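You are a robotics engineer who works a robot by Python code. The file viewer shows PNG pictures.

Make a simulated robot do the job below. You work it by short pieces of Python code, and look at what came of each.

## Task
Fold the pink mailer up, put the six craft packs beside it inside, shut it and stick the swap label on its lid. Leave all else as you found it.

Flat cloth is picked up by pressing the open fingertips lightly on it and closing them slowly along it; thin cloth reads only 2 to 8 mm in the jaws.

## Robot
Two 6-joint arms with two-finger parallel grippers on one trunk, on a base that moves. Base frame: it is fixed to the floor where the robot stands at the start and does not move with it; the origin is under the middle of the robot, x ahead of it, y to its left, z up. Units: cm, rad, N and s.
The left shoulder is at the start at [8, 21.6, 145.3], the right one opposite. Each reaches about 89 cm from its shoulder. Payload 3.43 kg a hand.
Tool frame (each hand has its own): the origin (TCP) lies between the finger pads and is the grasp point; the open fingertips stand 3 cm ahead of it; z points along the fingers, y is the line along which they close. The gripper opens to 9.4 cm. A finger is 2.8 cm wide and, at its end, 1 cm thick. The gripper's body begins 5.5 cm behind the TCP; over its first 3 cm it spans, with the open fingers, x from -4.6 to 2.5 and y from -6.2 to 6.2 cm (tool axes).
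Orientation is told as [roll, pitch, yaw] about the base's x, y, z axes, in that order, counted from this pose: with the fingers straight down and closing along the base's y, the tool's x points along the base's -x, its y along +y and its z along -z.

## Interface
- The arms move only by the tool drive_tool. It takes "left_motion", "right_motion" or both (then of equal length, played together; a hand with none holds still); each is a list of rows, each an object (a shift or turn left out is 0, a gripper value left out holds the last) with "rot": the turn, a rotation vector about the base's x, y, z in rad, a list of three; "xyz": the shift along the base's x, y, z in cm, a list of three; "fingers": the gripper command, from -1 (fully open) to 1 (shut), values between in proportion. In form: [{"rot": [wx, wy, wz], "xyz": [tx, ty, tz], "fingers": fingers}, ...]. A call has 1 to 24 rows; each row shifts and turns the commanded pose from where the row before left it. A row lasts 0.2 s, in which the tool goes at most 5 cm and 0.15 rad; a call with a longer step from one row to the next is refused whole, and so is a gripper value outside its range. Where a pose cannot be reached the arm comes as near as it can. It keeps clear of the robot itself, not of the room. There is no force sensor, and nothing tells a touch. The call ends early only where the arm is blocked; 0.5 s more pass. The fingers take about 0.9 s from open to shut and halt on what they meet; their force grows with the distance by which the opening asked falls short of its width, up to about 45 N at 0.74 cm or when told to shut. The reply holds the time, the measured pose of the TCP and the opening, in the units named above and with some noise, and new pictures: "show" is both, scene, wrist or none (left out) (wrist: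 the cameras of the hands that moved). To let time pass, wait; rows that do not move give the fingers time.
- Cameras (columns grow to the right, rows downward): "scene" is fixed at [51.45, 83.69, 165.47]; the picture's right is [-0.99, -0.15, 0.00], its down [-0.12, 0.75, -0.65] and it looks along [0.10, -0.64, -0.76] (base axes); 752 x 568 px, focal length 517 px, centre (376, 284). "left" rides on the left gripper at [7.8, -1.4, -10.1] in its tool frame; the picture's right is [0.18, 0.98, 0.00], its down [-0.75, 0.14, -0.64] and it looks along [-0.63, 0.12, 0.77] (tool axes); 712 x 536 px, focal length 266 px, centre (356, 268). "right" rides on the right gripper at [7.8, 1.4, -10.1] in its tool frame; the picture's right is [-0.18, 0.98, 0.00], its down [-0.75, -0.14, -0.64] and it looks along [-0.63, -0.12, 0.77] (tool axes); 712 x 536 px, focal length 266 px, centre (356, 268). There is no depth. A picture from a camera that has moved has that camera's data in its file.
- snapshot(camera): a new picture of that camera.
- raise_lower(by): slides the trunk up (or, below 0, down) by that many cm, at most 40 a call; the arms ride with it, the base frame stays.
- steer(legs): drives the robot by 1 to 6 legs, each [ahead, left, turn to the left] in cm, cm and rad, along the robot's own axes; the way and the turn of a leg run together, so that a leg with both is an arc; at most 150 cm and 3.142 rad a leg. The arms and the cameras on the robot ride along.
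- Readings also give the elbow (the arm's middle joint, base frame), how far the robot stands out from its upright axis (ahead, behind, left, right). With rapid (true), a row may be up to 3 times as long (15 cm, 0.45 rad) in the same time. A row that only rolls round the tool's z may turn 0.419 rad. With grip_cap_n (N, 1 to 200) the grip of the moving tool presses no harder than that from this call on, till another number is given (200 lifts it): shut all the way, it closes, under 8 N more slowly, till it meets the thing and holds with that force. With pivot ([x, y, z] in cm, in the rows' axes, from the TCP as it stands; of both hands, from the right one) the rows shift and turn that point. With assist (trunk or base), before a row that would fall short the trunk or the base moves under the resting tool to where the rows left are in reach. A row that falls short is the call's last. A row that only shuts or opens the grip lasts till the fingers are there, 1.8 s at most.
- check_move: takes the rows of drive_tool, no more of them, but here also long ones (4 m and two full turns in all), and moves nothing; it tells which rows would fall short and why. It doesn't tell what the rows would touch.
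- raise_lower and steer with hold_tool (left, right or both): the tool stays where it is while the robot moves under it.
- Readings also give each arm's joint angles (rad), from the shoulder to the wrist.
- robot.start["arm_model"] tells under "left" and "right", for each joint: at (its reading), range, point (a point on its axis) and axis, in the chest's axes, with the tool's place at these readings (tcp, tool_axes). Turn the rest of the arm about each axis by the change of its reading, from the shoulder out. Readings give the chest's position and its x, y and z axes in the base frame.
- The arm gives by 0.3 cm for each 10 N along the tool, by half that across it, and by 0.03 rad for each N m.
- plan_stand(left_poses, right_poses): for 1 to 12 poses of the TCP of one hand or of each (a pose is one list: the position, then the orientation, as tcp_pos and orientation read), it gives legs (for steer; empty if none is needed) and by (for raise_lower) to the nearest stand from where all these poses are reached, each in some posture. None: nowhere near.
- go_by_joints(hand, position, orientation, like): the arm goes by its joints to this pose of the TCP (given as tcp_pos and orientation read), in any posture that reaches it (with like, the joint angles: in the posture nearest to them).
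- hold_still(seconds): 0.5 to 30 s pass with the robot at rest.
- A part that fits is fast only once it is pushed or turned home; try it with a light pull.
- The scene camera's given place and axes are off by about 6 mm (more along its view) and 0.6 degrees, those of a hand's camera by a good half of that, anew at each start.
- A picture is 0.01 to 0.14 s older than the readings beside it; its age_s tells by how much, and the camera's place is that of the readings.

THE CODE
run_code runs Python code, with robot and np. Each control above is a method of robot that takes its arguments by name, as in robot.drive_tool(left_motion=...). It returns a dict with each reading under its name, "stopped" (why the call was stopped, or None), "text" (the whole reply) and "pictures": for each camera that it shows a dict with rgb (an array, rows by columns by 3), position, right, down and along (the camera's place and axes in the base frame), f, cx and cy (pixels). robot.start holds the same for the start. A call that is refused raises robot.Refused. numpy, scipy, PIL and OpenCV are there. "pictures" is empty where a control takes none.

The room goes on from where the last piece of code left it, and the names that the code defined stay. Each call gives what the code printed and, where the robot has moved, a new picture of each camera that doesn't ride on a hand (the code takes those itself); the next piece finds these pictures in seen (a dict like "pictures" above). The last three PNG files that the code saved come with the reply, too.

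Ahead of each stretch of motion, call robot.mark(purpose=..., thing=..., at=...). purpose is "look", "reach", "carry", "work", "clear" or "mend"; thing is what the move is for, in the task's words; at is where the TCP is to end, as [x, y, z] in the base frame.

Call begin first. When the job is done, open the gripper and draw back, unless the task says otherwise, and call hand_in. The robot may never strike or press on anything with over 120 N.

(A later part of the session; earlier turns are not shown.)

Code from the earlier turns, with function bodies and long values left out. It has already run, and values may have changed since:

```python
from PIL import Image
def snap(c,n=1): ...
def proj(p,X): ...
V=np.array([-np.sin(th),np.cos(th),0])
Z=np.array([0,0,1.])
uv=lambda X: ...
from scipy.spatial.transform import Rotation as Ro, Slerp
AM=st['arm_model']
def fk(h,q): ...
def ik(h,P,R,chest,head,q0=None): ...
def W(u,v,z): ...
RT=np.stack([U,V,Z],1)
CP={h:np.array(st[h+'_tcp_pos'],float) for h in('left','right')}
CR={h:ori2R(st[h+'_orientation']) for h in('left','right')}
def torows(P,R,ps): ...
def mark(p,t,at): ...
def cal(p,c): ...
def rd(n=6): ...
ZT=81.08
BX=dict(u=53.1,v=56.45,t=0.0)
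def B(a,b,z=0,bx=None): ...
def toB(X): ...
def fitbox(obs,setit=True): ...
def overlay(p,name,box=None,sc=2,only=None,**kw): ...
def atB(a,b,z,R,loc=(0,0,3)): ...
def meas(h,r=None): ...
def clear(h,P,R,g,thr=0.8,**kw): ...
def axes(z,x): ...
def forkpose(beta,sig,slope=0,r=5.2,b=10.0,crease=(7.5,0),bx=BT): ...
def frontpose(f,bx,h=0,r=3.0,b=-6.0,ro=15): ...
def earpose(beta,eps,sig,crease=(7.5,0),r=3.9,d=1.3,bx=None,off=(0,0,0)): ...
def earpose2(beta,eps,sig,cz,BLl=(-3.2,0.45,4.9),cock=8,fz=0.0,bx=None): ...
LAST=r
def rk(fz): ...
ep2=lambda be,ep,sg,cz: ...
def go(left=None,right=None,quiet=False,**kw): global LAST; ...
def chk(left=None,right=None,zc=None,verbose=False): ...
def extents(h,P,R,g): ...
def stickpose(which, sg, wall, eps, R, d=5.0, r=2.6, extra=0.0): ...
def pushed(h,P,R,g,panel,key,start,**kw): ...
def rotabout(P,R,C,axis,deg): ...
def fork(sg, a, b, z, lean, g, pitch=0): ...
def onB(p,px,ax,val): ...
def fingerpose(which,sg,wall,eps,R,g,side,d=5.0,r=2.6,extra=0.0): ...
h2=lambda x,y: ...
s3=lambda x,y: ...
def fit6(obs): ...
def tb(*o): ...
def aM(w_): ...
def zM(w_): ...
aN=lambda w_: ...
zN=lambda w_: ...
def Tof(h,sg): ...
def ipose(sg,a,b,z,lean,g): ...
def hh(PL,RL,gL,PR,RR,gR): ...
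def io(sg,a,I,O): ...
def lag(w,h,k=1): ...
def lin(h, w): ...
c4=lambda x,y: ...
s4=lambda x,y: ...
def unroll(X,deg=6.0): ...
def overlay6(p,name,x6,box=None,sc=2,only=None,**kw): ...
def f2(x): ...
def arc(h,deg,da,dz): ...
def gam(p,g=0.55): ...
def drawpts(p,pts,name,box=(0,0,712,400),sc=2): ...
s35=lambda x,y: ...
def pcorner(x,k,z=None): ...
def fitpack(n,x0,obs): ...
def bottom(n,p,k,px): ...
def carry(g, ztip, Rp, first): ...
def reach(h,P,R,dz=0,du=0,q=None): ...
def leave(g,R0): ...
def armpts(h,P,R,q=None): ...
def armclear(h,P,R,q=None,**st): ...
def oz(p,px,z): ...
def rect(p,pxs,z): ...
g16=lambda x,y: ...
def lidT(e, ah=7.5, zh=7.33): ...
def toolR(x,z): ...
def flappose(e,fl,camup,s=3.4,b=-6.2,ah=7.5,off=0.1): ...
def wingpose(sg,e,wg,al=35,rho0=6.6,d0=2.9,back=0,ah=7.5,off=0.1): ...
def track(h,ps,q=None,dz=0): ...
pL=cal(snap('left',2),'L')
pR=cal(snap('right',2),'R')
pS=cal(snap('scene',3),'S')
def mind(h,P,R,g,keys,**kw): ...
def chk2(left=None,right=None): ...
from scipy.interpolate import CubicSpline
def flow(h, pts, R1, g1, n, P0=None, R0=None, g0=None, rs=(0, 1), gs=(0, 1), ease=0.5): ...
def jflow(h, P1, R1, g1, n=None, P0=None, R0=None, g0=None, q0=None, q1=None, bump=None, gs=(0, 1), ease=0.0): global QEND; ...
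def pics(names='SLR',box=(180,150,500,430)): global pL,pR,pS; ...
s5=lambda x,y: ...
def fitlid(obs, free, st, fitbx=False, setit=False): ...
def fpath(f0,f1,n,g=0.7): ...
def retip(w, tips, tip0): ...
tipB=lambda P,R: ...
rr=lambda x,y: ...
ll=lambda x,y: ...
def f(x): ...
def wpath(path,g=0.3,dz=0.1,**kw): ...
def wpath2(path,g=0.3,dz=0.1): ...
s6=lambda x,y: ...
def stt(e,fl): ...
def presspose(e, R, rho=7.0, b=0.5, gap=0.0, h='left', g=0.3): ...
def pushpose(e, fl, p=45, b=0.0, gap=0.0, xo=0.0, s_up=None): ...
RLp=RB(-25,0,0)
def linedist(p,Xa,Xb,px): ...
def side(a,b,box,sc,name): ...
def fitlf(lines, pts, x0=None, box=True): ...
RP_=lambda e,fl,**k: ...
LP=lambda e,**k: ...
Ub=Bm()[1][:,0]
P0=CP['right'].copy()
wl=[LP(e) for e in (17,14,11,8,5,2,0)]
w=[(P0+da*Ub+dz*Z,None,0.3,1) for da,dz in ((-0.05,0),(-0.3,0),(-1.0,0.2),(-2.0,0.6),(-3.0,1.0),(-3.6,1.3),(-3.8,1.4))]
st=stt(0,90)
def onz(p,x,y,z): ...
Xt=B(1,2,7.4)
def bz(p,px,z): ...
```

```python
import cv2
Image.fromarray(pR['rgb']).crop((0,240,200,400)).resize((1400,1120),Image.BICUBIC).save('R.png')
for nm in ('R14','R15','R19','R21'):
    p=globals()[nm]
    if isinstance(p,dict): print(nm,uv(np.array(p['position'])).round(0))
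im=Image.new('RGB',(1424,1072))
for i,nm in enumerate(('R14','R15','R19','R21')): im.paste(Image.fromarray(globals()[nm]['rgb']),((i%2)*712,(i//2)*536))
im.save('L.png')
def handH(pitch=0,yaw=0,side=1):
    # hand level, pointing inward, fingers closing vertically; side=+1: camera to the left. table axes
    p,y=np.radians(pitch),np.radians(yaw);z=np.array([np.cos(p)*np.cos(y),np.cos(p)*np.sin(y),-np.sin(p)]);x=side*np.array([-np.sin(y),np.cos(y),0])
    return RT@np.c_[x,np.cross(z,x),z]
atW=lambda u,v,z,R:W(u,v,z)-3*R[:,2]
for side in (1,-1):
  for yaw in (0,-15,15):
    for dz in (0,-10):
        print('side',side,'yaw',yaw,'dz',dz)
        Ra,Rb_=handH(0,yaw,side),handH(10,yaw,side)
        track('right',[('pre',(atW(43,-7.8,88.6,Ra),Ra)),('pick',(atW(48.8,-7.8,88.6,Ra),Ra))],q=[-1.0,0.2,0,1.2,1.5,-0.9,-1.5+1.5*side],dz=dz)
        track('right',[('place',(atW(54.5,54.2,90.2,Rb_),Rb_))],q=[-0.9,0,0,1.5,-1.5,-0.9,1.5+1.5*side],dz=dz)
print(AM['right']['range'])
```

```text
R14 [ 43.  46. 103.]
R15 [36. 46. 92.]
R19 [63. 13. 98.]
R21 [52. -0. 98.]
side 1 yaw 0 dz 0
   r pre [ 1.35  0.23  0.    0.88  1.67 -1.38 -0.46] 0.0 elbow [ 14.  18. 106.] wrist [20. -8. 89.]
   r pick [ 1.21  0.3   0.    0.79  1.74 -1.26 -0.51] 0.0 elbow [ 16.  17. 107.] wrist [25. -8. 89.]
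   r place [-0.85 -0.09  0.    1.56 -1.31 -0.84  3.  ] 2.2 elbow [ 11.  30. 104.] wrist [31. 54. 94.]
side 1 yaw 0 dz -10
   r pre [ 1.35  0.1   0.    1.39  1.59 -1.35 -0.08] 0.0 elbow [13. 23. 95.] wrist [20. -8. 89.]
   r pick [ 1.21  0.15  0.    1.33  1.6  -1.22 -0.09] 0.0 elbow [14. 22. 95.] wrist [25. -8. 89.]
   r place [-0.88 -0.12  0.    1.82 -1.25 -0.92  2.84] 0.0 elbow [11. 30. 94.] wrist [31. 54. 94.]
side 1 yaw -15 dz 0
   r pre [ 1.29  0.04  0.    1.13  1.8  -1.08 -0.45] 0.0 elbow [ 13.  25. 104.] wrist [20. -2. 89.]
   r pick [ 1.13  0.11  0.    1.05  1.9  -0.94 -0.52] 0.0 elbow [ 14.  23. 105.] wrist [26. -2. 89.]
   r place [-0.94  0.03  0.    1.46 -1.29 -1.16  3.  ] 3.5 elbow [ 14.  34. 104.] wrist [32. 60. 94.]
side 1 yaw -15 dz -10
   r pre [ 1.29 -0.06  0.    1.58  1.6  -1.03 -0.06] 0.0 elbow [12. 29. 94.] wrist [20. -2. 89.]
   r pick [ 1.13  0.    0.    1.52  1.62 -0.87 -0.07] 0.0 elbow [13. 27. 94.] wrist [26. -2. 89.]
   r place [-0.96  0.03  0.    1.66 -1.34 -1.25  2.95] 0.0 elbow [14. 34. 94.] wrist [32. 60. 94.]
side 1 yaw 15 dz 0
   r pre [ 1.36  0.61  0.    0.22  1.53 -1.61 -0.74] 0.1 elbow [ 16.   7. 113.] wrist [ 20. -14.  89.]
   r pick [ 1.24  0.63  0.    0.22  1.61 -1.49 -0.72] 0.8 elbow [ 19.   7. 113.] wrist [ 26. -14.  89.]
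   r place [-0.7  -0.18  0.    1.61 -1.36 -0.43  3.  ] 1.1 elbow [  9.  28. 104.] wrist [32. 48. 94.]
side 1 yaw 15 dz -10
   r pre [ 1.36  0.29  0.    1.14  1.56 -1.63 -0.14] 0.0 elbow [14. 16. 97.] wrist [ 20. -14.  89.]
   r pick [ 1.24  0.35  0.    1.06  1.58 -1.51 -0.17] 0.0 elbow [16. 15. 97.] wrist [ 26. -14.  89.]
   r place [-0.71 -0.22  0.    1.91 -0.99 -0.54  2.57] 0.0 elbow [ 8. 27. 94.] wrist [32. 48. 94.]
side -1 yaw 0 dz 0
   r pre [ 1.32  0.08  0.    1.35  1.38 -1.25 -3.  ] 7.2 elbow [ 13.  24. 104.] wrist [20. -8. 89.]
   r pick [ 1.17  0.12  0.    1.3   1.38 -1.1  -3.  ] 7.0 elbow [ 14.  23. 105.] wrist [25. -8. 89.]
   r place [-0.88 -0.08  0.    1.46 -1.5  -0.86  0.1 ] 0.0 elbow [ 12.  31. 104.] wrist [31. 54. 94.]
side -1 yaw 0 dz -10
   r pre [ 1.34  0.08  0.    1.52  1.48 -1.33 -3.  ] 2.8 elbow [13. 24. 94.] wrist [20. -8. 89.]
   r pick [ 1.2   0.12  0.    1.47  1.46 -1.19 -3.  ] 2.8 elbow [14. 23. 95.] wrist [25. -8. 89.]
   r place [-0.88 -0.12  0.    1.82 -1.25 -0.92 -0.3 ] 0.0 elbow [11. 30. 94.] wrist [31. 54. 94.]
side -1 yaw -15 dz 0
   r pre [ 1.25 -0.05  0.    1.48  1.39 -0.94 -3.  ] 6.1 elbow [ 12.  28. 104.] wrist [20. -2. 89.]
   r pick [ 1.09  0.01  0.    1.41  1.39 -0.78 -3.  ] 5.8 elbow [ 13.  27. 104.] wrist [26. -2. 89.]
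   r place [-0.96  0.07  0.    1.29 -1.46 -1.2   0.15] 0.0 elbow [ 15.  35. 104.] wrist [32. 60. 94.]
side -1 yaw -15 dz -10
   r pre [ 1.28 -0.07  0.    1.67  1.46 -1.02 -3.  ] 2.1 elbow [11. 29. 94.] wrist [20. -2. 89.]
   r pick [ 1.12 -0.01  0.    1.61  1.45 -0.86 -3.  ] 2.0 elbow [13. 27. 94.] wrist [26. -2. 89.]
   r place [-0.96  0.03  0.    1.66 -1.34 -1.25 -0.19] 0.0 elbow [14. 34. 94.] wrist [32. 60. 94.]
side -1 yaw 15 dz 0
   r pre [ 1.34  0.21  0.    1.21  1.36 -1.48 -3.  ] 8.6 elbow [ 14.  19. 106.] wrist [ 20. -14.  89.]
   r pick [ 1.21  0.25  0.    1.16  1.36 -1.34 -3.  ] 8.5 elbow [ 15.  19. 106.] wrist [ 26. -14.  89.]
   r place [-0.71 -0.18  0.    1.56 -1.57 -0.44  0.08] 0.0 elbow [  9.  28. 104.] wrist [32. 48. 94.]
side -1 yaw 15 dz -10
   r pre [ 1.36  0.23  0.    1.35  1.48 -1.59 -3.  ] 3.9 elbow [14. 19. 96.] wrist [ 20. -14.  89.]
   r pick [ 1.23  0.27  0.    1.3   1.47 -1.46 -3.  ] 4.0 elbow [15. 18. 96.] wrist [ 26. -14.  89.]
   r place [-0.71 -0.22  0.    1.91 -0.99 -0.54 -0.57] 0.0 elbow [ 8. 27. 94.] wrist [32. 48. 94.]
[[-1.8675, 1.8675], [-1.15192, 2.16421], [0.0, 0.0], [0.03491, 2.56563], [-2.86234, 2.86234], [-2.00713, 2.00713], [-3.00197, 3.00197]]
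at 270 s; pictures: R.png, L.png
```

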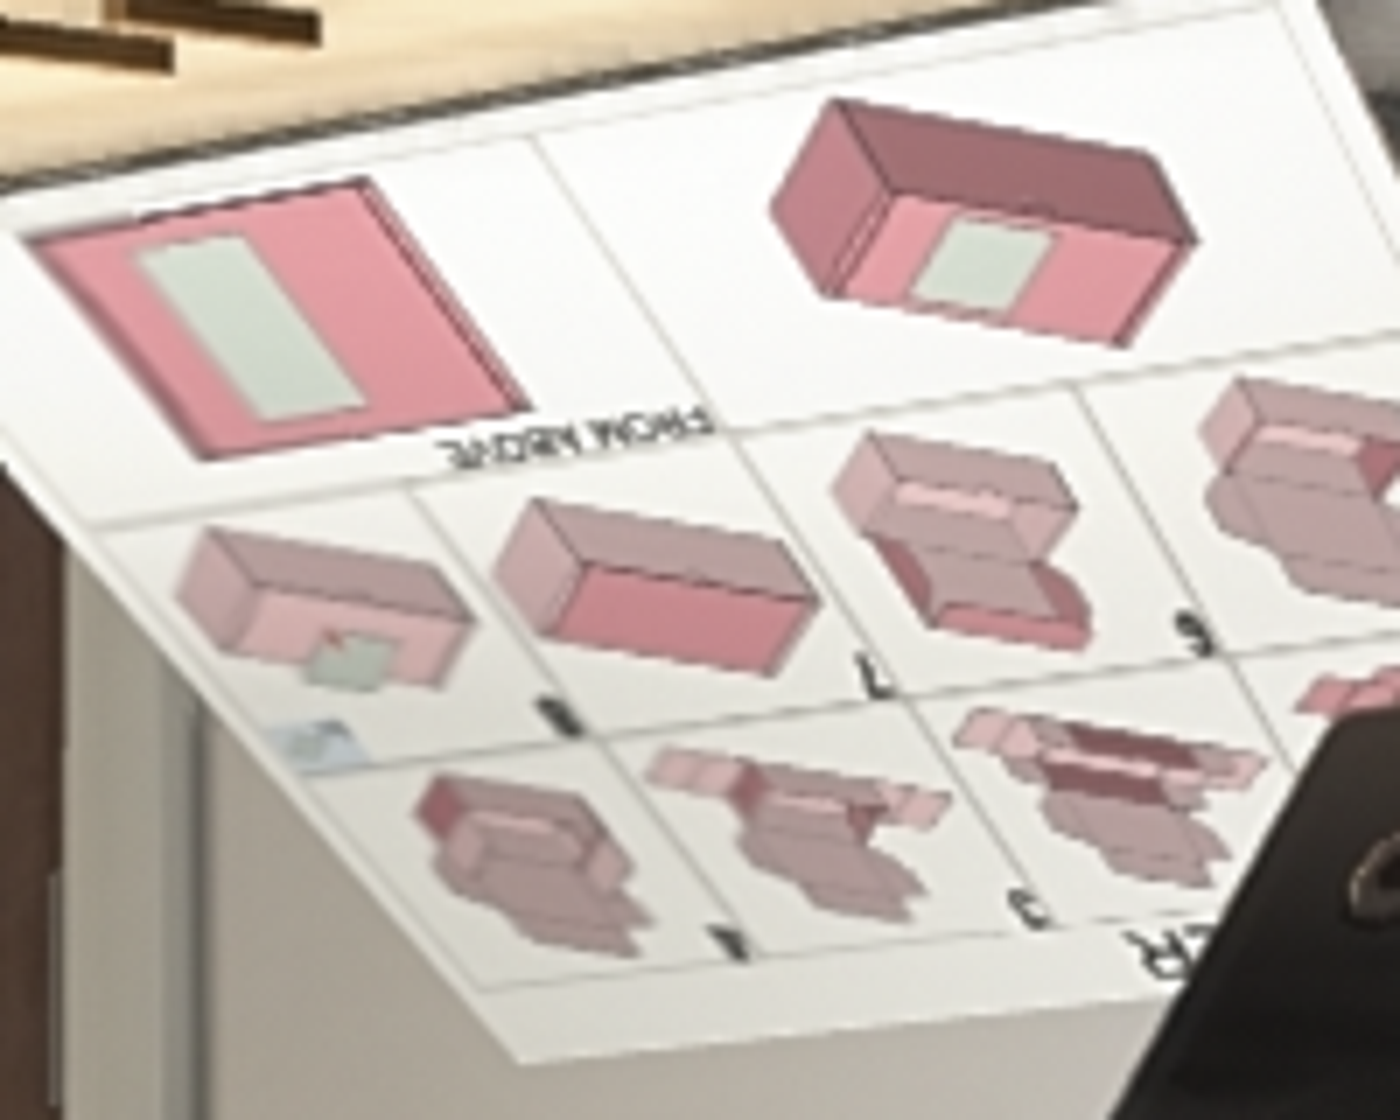

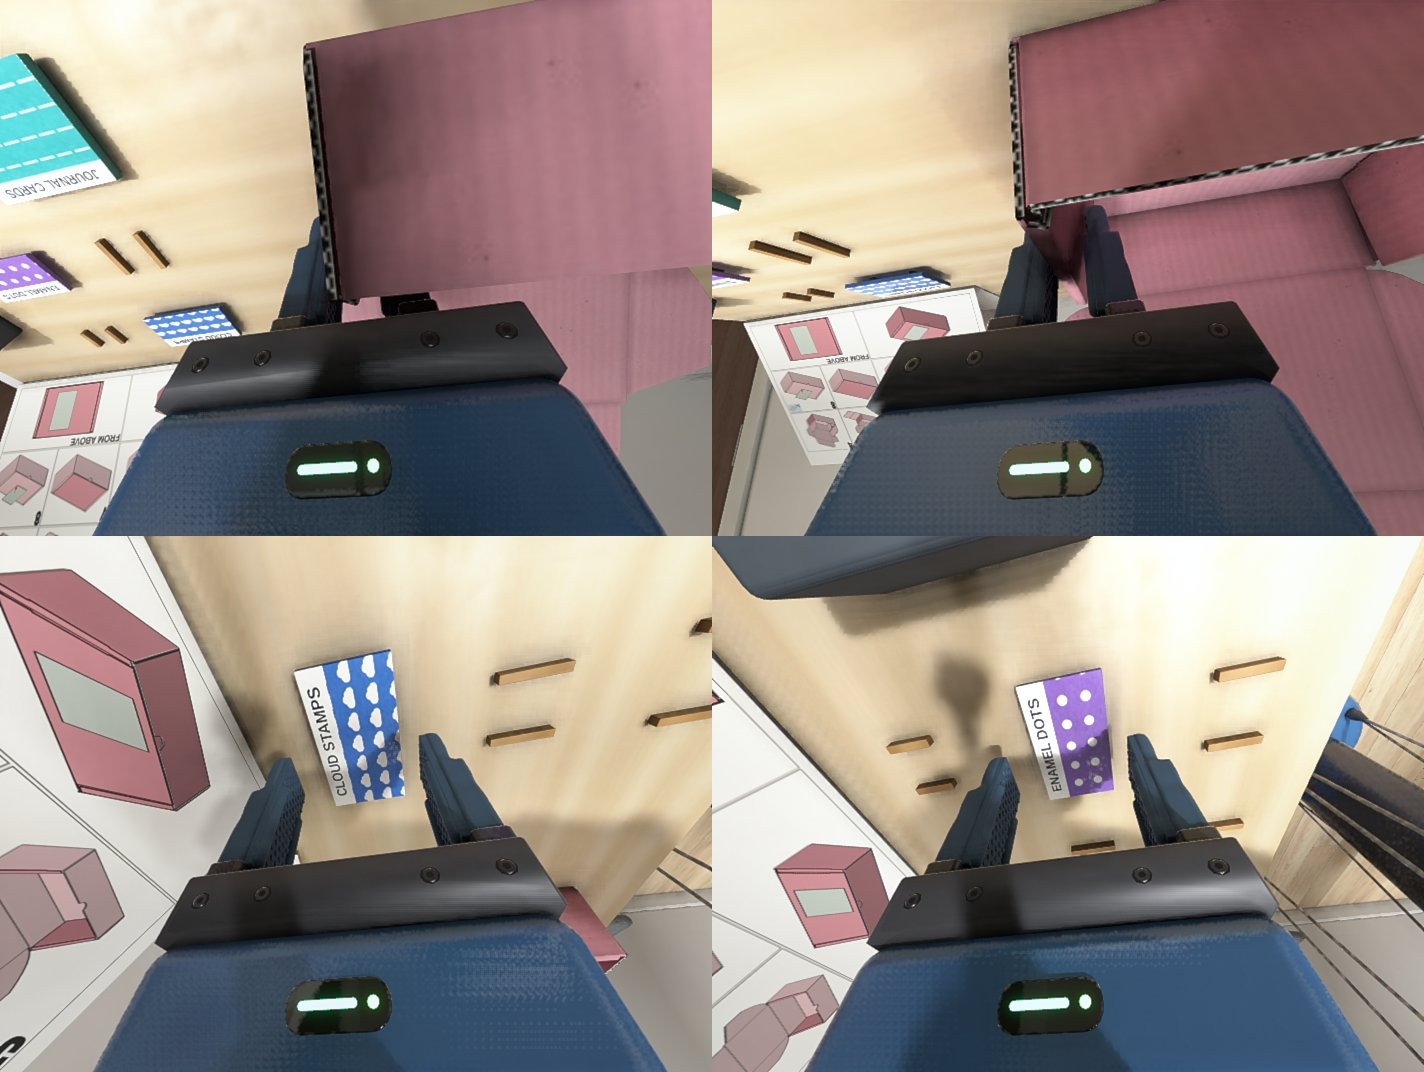

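```python
BX.update(u=58.3,v=56.3,t=0.2)
pR0=pR
mark('work','lid of the pink mailer',CP['left']-0.28*Z)
go(left=[(CP['left']-0.28*Z,None,0.3,1)])
pR1=cal(snap('right',2),'R')
Pw=atB(3.5,4.5,13.5,RLp)
mark('clear','lid of the pink mailer',Pw)
go(left=flow('left',[CP['left']+1.5*Z+0.4*V,Pw],RLp,0.3,4))
pics('')
im=Image.new('RGB',(1500,1200))
for i,p in enumerate((pR0,pR1,pR)): im.paste(Image.fromarray(p['rgb']).crop((180,150,555,250)).resize((1500,400),Image.BICUBIC),(0,400*i))
im.save('R.png');Image.fromarray(pL['rgb']).resize((1424,1072),Image.BICUBIC).save('L.png')
H=cv2.getPerspectiveTransform(np.float32([(22,240),(372,177),(533,408),(200,461)]),np.float32([(-7.65,-11.35),(-7.65,11.35),(7.65,11.35),(7.65,-11.35)]))
print(cv2.perspectiveTransform(np.float32([[(134,250),(243,232),(368,406),(263,421)]]),H).round(2))
```

```text
left uvz [59.74 57.71 91.52] err [-0.03  0.04  0.14] rot err [-0.22 -0.69  0.02] gap 0.28 q [-0.14  0.38  0.    1.38  0.43 -1.67  0.19]
right uvz [46.96 56.38 93.11] err [ 0.09 -0.09  0.04] rot err [-0.04  0.02 -0.11] gap 0.34 q [-0.89 -0.04  0.    1.85 -0.6  -1.3   0.9 ]
t 270.1 chest [  3.23  51.75 140.27] stopped None
left uvz [61.64 62.1  97.32] err [-0.16  0.02  0.02] rot err [-0.27 -0.63 -0.15] gap 0.29 q [-0.05  0.45  0.    1.45  0.46 -1.84  0.17]
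right uvz [47.01 56.38 93.05] err [ 0.13 -0.09 -0.02] rot err [ 0.04  0.02 -0.03] gap 0.34 q [-0.89 -0.04  0.    1.85 -0.6  -1.29  0.9 ]
t 271.4 chest [  3.22  51.72 140.29] stopped None
[[[-5.94 -5.29]
  [-5.86  1.79]
  [ 5.84  1.54]
  [ 5.72 -5.52]]]
at 271 s; pictures: scene, R.png, L.png
```

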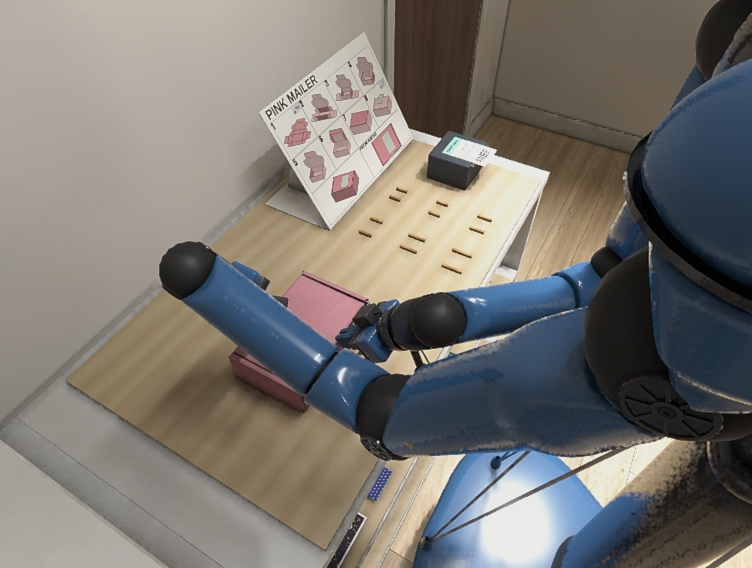

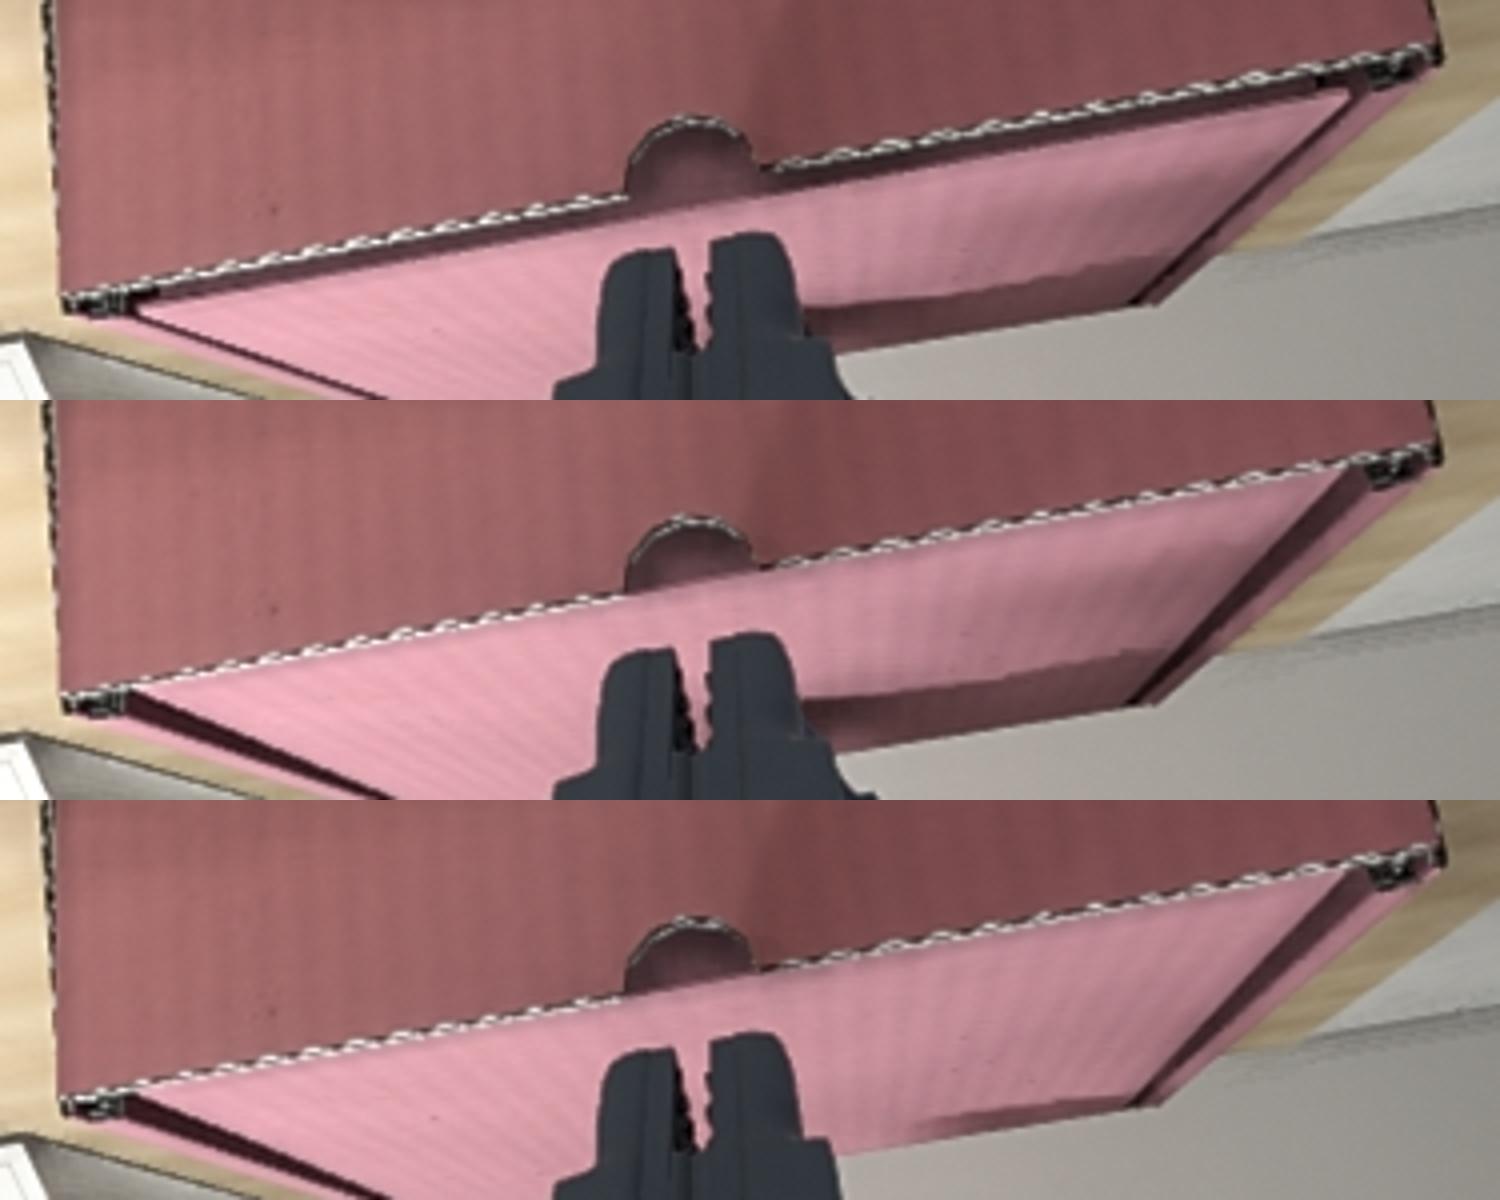

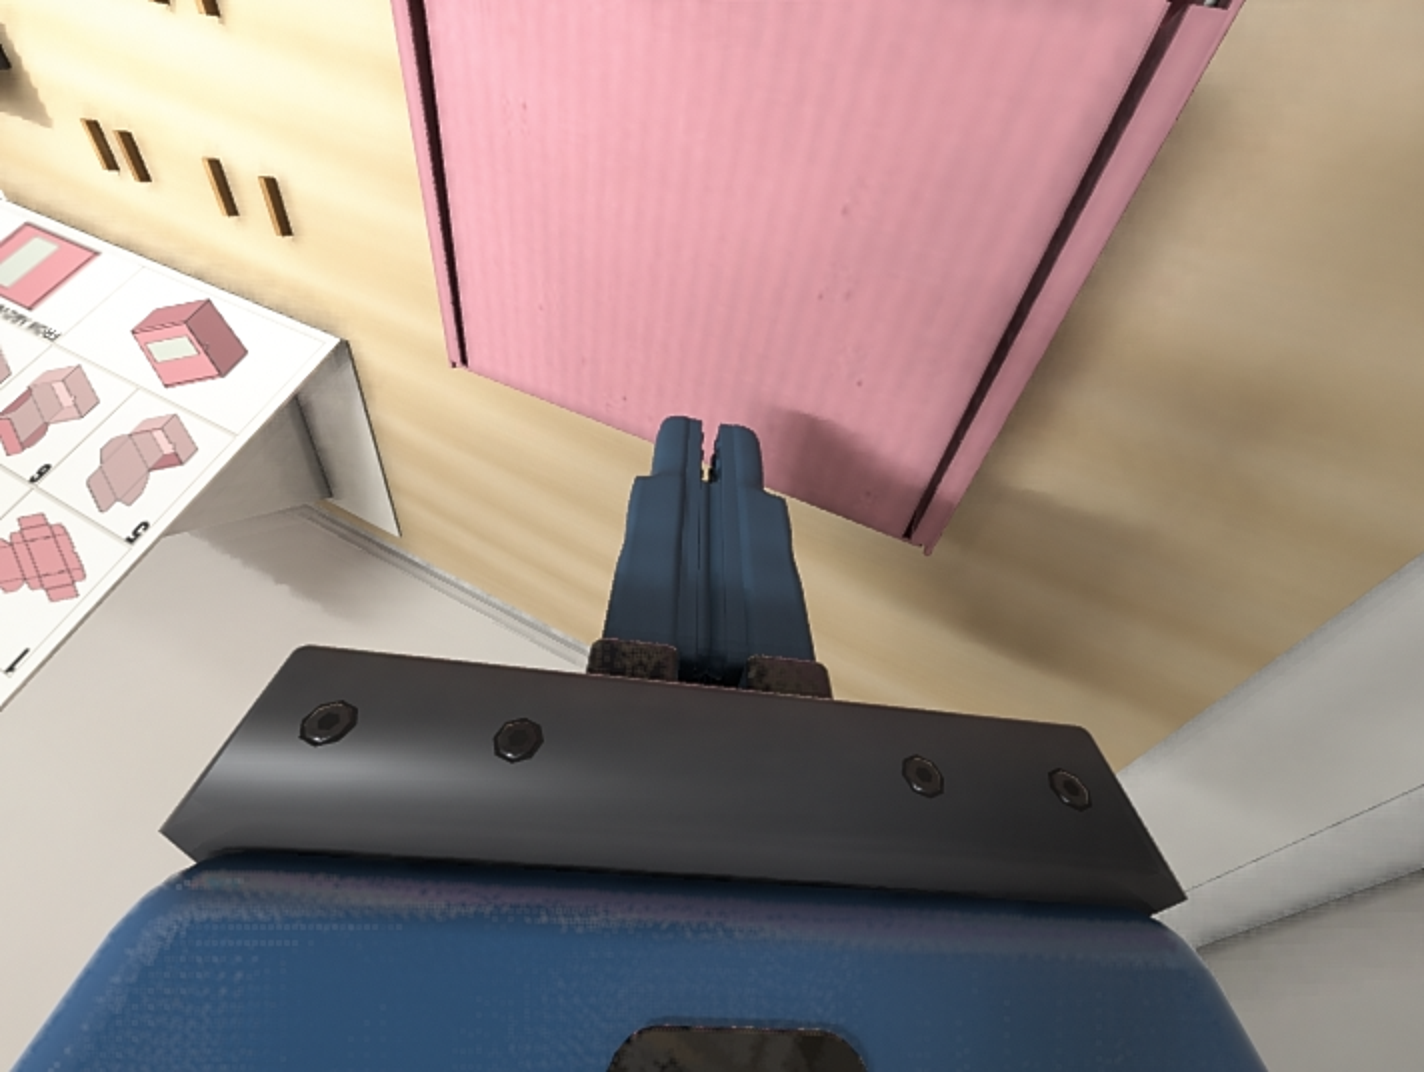

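```python
s12=lambda x,y:(410+x/12,115+y/12)
LC={'bl':(1,1),'br':(1,-1),'fr':(-1,-1),'fl':(-1,1)}
def labpt(x,k,L_=11.7,W_=7.05):
    t=np.radians(x[3]);a,b=LC[k][0]*L_/2,LC[k][1]*W_/2;return W(x[0]+a*np.cos(t)-b*np.sin(t),x[1]+a*np.sin(t)+b*np.cos(t),x[2])
obsS=[(pS,'bl',s12(378,452)),(pS,'br',s12(545,253)),(pS,'fr',s12(1048,420)),(pS,'fl',s12(903,625))]
for z in (88.0,88.6,89.2): print(z,[oz(pS,px,z).round(1)[:2].tolist() for _,k,px in obsS])
print('disp top',[oz(pS,s12(*q),88.5).round(1)[:2].tolist() for q in ((225,480),(465,188),(930,335),(705,632))],'foot',[oz(pS,s12(*q),80.93).round(1)[:2].tolist() for q in ((205,750),(660,908),(875,620))])
print('board corners',[oz(pS,q,80.93).round(1) for q in ((548,172),(412,132))])
Rv=handH(22,0,-1);Pv=atW(41.5,-7.6,93.5,Rv)
wr=jflow('right',Pv,Rv,3.0,q1=[1.35,0.23,0,1.2,-1.47,1.38,-0.46]);print(QEND.round(2))
q=LAST['right_joint angles'];ch=np.array(LAST['chest position'],float);hd=LAST['robot x, y, heading'][2]
for P,R,g,n in wr:
    q,e=ik('right',P,R,ch,hd,q);print(uv(P+3*R[:,2]).round(1),uv(P-20.5*R[:,2]).round(0),q.round(2),extents('right',P,R,g),clear('right',P,R,g,2.5,**stt(0,90)))
```

```text
88.0 [[58.9, -4.3], [58.9, -12.5], [47.3, -12.1], [47.3, -4.2]]
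88.6 [[58.6, -3.5], [58.6, -11.6], [47.1, -11.3], [47.1, -3.4]]
89.2 [[58.3, -2.7], [58.3, -10.8], [46.9, -10.4], [46.8, -2.7]]
disp top [[61.0, -1.2], [61.1, -13.2], [50.4, -13.0], [50.4, -1.4]] foot [[61.3, -2.1], [50.7, -2.1], [50.5, -13.4]]
board corners [array([ 35. , -19.6,  80.9]), array([ 74.1, -18.3,  80.9])]
[ 1.34  0.09  0.    1.53 -1.97  1.38  0.13]
[52.9 54.3 92.5] [ 35.  55. 107.] [-0.81 -0.04  0.    1.83 -0.66 -1.19  0.87] low 10.4 f+10, vmax 59.8 body6 []
[56.4 51.7 94.1] [ 37.  53. 107.] [-0.72 -0.04  0.    1.82 -0.71 -1.09  0.84] low 11.2 cam9, vmax 57.6 body6 []
[59.5 48.8 95.8] [ 39.  50. 107.] [-0.64 -0.03  0.    1.81 -0.76 -0.99  0.81] low 11.3 cam9, vmax 55.2 body6 []
[62.2 45.7 97.5] [ 41.  48. 107.] [-0.55 -0.03  0.    1.8  -0.82 -0.88  0.78] low 11.5 cam9, vmax 52.7 body6 []
[64.5 42.5 99.3] [ 42.  46. 107.] [-0.46 -0.02  0.    1.79 -0.87 -0.78  0.75] low 11.8 cam9, vmax 50.0 ball []
[ 66.3  39.2 101. ] [ 44.  43. 106.] [-0.38 -0.02  0.    1.77 -0.92 -0.68  0.72] low 12.2 cam9, vmax 47.4 ball []
[ 67.8  35.9 102.6] [ 45.  40. 106.] [-0.29 -0.01  0.    1.76 -0.97 -0.57  0.69] low 12.6 cam9, vmax 44.6 ball []
[ 68.8  32.7 104.1] [ 46.  37. 106.] [-0.21 -0.    0.    1.75 -1.03 -0.47  0.67] low 13.1 cam9, vmax 41.7 ball []
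[ 69.5  29.4 105.4] [ 47.  34. 106.] [-0.12  0.    0.    1.74 -1.08 -0.37  0.64] low 13.6 cam9, vmax 38.7 ball []
[ 69.9  26.3 106.5] [ 47.  31. 105.] [-0.03  0.01  0.    1.73 -1.13 -0.27  0.61] low 14.0 cam9, vmax 35.6 ball []
[ 70.   23.3 107.4] [ 47.  28. 105.] [ 0.05  0.01  0.    1.71 -1.18 -0.16  0.58] low 14.4 cam9, vmax 32.5 ball []
[ 69.8  20.4 108. ] [ 47.  25. 105.] [ 0.14  0.02  0.    1.7  -1.24 -0.06  0.55] low 14.8 cam9, vmax 29.4 ball []
[ 69.4  17.6 108.4] [ 47.  22. 105.] [ 0.22  0.02  0.    1.69 -1.29  0.04  0.52] low 15.2 cam9, vmax 26.3 ball []
[ 68.8  14.9 108.5] [ 46.  19. 105.] [ 0.31  0.03  0.    1.68 -1.34  0.15  0.49] low 15.7 cam9, vmax 23.2 ball []
[ 67.9  12.3 108.3] [ 45.  16. 104.] [ 0.4   0.03  0.    1.66 -1.39  0.25  0.46] low 16.1 cam9, vmax 20.2 ball []
[ 66.8   9.8 107.8] [ 44.  13. 104.] [ 0.48  0.04  0.    1.65 -1.45  0.35  0.43] low 16.4 cam9, vmax 17.3 ball []
[ 65.5   7.4 107.1] [ 42.  10. 104.] [ 0.57  0.04  0.    1.64 -1.5   0.46  0.4 ] low 16.7 cam9, vmax 14.4 ball []
[ 63.9   5.  106.1] [ 41.   7. 104.] [ 0.65  0.05  0.    1.63 -1.55  0.56  0.37] low 16.9 cam9, vmax 11.7 bbox7 []
[ 62.1   2.8 105. ] [ 39.   5. 104.] [ 0.74  0.05  0.    1.62 -1.6   0.66  0.34] low 17.1 cam9, vmax 9.2 bbox7 []
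[ 60.    0.7 103.6] [ 37.   2. 103.] [ 0.83  0.06  0.    1.6  -1.66  0.76  0.31] low 16.9 body6, vmax 6.9 bbox7 []
[ 57.6  -1.3 102. ] [ 34.   0. 103.] [ 0.91  0.06  0.    1.59 -1.71  0.87  0.28] low 16.0 body6, vmax 4.7 bbox7 []
[ 54.9  -3.1 100.4] [ 32.  -2. 103.] [ 1.    0.07  0.    1.58 -1.76  0.97  0.25] low 15.0 body6, vmax 2.7 bbox7 []
[51.9 -4.6 98.7] [ 29.  -4. 103.] [ 1.09  0.07  0.    1.57 -1.81  1.07  0.22] low 14.0 body6, vmax 0.9 bbox7 []
[48.7 -5.9 96.9] [ 26.  -5. 103.] [ 1.17  0.08  0.    1.56 -1.87  1.18  0.19] low 12.9 body6, vmax -0.6 bbox7 []
[45.2 -6.9 95.2] [ 23.  -7. 102.] [ 1.26  0.08  0.    1.54 -1.92  1.28  0.16] low 11.9 body6, vmax -1.8 bbox7 []
[41.5 -7.6 93.5] [ 20.  -8. 102.] [ 1.34  0.09  0.    1.53 -1.97  1.38  0.13] low 10.3 f+10, vmax -2.7 bbox7 []
at 271 s; pictures: none, as the robot has not moved
```

```python
def qpath(h,qs,P0,R0,P1,R1,g0,g1,nmin=4,gs=(0,1),step=0.146):
    ch=np.array(LAST['chest position'],float);hd=LAST['robot x, y, heading'][2];Rc=Ro.from_euler('z',hd).as_matrix()
    qs=np.array(qs);cs=CubicSpline(np.linspace(0,1,len(qs)),qs,bc_type='natural');best=None
    T=np.linspace(0,1,400);F=[fk(h,cs(t))[:2] for t in T]
    c=np.r_[0,np.cumsum([max(np.linalg.norm(a[0]-b[0])/4.7,Ro.from_matrix(a[1]@b[1].T).magnitude()/step) for a,b in zip(F,F[1:])])]
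    for m in range(max(nmin,int(np.ceil(c[-1]))+1),int(np.ceil(c[-1]))+4+nmin):
        ts=np.interp(np.linspace(0,c[-1],m+1),c,T);j6=np.abs(cs(ts)[:,5]).min()
        if best is None or (j6>best[0]+0.012 and best[0]<0.04): best=(j6,ts)
    ts=best[1];m=len(ts)-1;out=[]
    for i,t in enumerate(ts[1:]):
        p,r,_=fk(h,cs(t));P,R=(ch+Rc@p,Rc@r) if i<m-1 else (P1,R1)
        out.append((P,R,g0+(g1-g0)*np.clip(((i+1)/m-gs[0])/(gs[1]-gs[0]),0,1),1))
    return out,cs(ts[1:])
Rv=handH(20,0,-1);Pv=atW(42.0,-7.7,92.5,Rv)
q0,_=ik('right',CP['right'],CR['right'],ch,hd,LAST['right_joint angles']);q1,e=ik('right',Pv,Rv,ch,hd,[1.35,0.1,0,1.5,-1.9,1.38,0.1])
qm=(q0+q1)/2+np.array([0,-0.16,0,0.05,-0.15,0.1,0.0])
wr,qq=qpath('right',[q0,qm,q1],CP['right'],CR['right'],Pv,Rv,0.3,3.0,gs=(0.5,0.8))
for (P,R,g,n),q in zip(wr,qq): print(uv(P+3*R[:,2]).round(1),uv(P-20.5*R[:,2]).round(0),q.round(2),extents('right',P,R,g)[:14],clear('right',P,R,g,2.8,**stt(0,90)),hh(CP['left'],CR['left'],0.3,P,R,g))
print(robot.check_move(right_motion=torows(CP['right'],CR['right'],[w[:3] for w in wr[:24]]))['text'],len(wr))
```

```text
[52.5 53.6 92.1] [ 34.  54. 107.] [-0.81 -0.06  0.    1.84 -0.67 -1.18  0.87] low 10.0 f+10, ['lid-f+1 2.6', 'lid-f-1 2.6', 'flap-f+1 2.6', 'flap-f-1 2.7'] 8.8
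[55.7 50.5 93.4] [ 36.  52. 106.] [-0.72 -0.07  0.    1.83 -0.75 -1.06  0.84] low 10.1 cam9, [] 9.2
[58.5 47.  94.8] [ 38.  49. 105.] [-0.62 -0.09  0.    1.82 -0.82 -0.94  0.8 ] low 9.7 cam9,  [] 10.5
[60.8 43.3 96.3] [ 39.  46. 105.] [-0.52 -0.1   0.    1.81 -0.9  -0.81  0.76] low 9.4 cam9,  [] 11.8
[62.6 39.3 97.8] [ 40.  43. 104.] [-0.41 -0.11  0.    1.79 -0.98 -0.66  0.72] low 9.3 cam9,  [] 14.4
[63.8 35.5 99.1] [ 41.  39. 103.] [-0.3  -0.12  0.    1.78 -1.07 -0.52  0.68] low 9.3 cam9,  [] 17.7
[ 64.5  31.9 100.1] [ 41.  36. 102.] [-0.18 -0.13  0.    1.77 -1.15 -0.37  0.64] low 9.5 cam9,  [] 21.1
[ 64.8  28.5 100.7] [ 42.  32. 101.] [-0.06 -0.14  0.    1.75 -1.24 -0.22  0.59] low 9.7 cam9,  [] 24.8
[ 64.8  25.1 100.9] [ 41.  28. 101.] [ 0.07 -0.14  0.    1.73 -1.32 -0.06  0.54] low 10.0 cam9, [] 28.7
[ 64.4  21.6 100.7] [ 41.  24. 100.] [ 0.2  -0.14  0.    1.71 -1.4   0.1   0.5 ] low 10.3 cam9, [] 32.2
[ 63.6  17.9 100.1] [ 40.  20. 100.] [ 0.34 -0.12  0.    1.68 -1.48  0.27  0.44] low 10.6 cam9, [] 36.3
[62.3 13.8 99.2] [ 39.  15. 100.] [ 0.49 -0.11  0.    1.66 -1.56  0.44  0.39] low 11.1 cam9, [] 40.7
[60.6  9.9 98.1] [37. 11. 99.] [ 0.63 -0.08  0.    1.63 -1.63  0.6   0.33] low 11.4 cam9, [] 45.2
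[58.5  6.2 97. ] [35.  7. 99.] [ 0.77 -0.05  0.    1.6  -1.69  0.75  0.28] low 11.3 body6 [] 49.5
[55.9  2.7 95.9] [33.  3. 99.] [ 0.89 -0.02  0.    1.57 -1.75  0.88  0.24] low 10.8 body6 [] 53.6
[52.9 -0.4 94.9] [ 30.  -0. 100.] [ 1.01  0.01  0.    1.54 -1.8   1.01  0.19] low 10.3 body6 [] 57.4
[49.6 -3.3 94. ] [ 27.  -3. 100.] [ 1.12  0.04  0.    1.52 -1.84  1.13  0.15] low 10.0 body6 [] 61.0
[45.9 -5.7 93.2] [ 23.  -6. 100.] [ 1.23  0.07  0.    1.49 -1.89  1.24  0.11] low 9.7 body6, [] 64.5
[42.  -7.7 92.5] [ 20.  -8. 101.] [ 1.34  0.09  0.    1.47 -1.93  1.35  0.07] low 9.3 f+10,  [] 67.7
every row is in reach 19
at 271 s; pictures: scene
```

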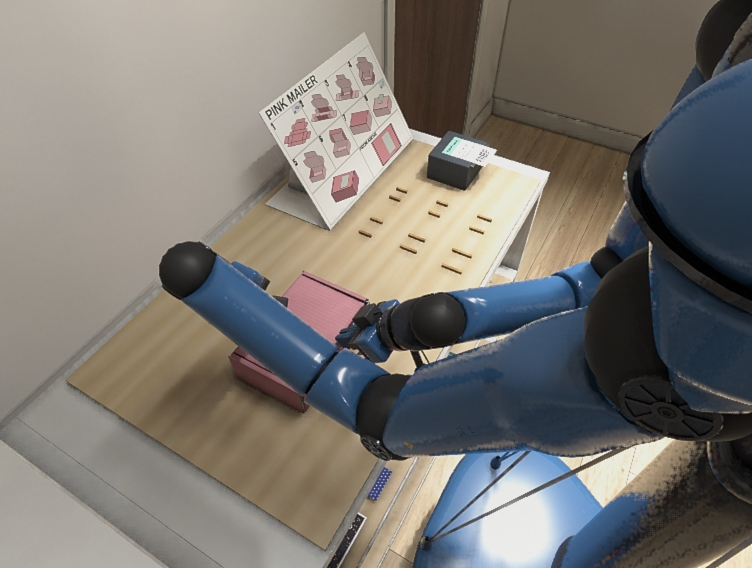

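```python
mark('reach','swap label',Pv)
go(right=wr)
pics('')
Image.fromarray(pR['rgb']).resize((1424,1072),Image.BICUBIC).save('R.png')
Image.fromarray(pS['rgb']).crop((410,95,610,245)).resize((1200,900),Image.BICUBIC).save('S.png')
Image.fromarray(pL['rgb']).resize((1424,1072),Image.BICUBIC).save('L.png')
```

```text
left uvz [61.62 61.93 97.29] err [-0.17 -0.15 -0.01] rot err [-0.27 -0.51 -0.15] gap 0.29 q [-0.05  0.45  0.    1.45  0.46 -1.84  0.17]
right uvz [39.18 -7.83 93.46] err [-0.   -0.13 -0.07] rot err [ 0.11 -0.13 -0.19] gap 2.91 q [ 1.34  0.1   0.    1.46 -1.92  1.35  0.07]
t 275.8 chest [  3.42  51.84 140.14] stopped None
at 276 s; pictures: scene, R.png, S.png, L.png
```

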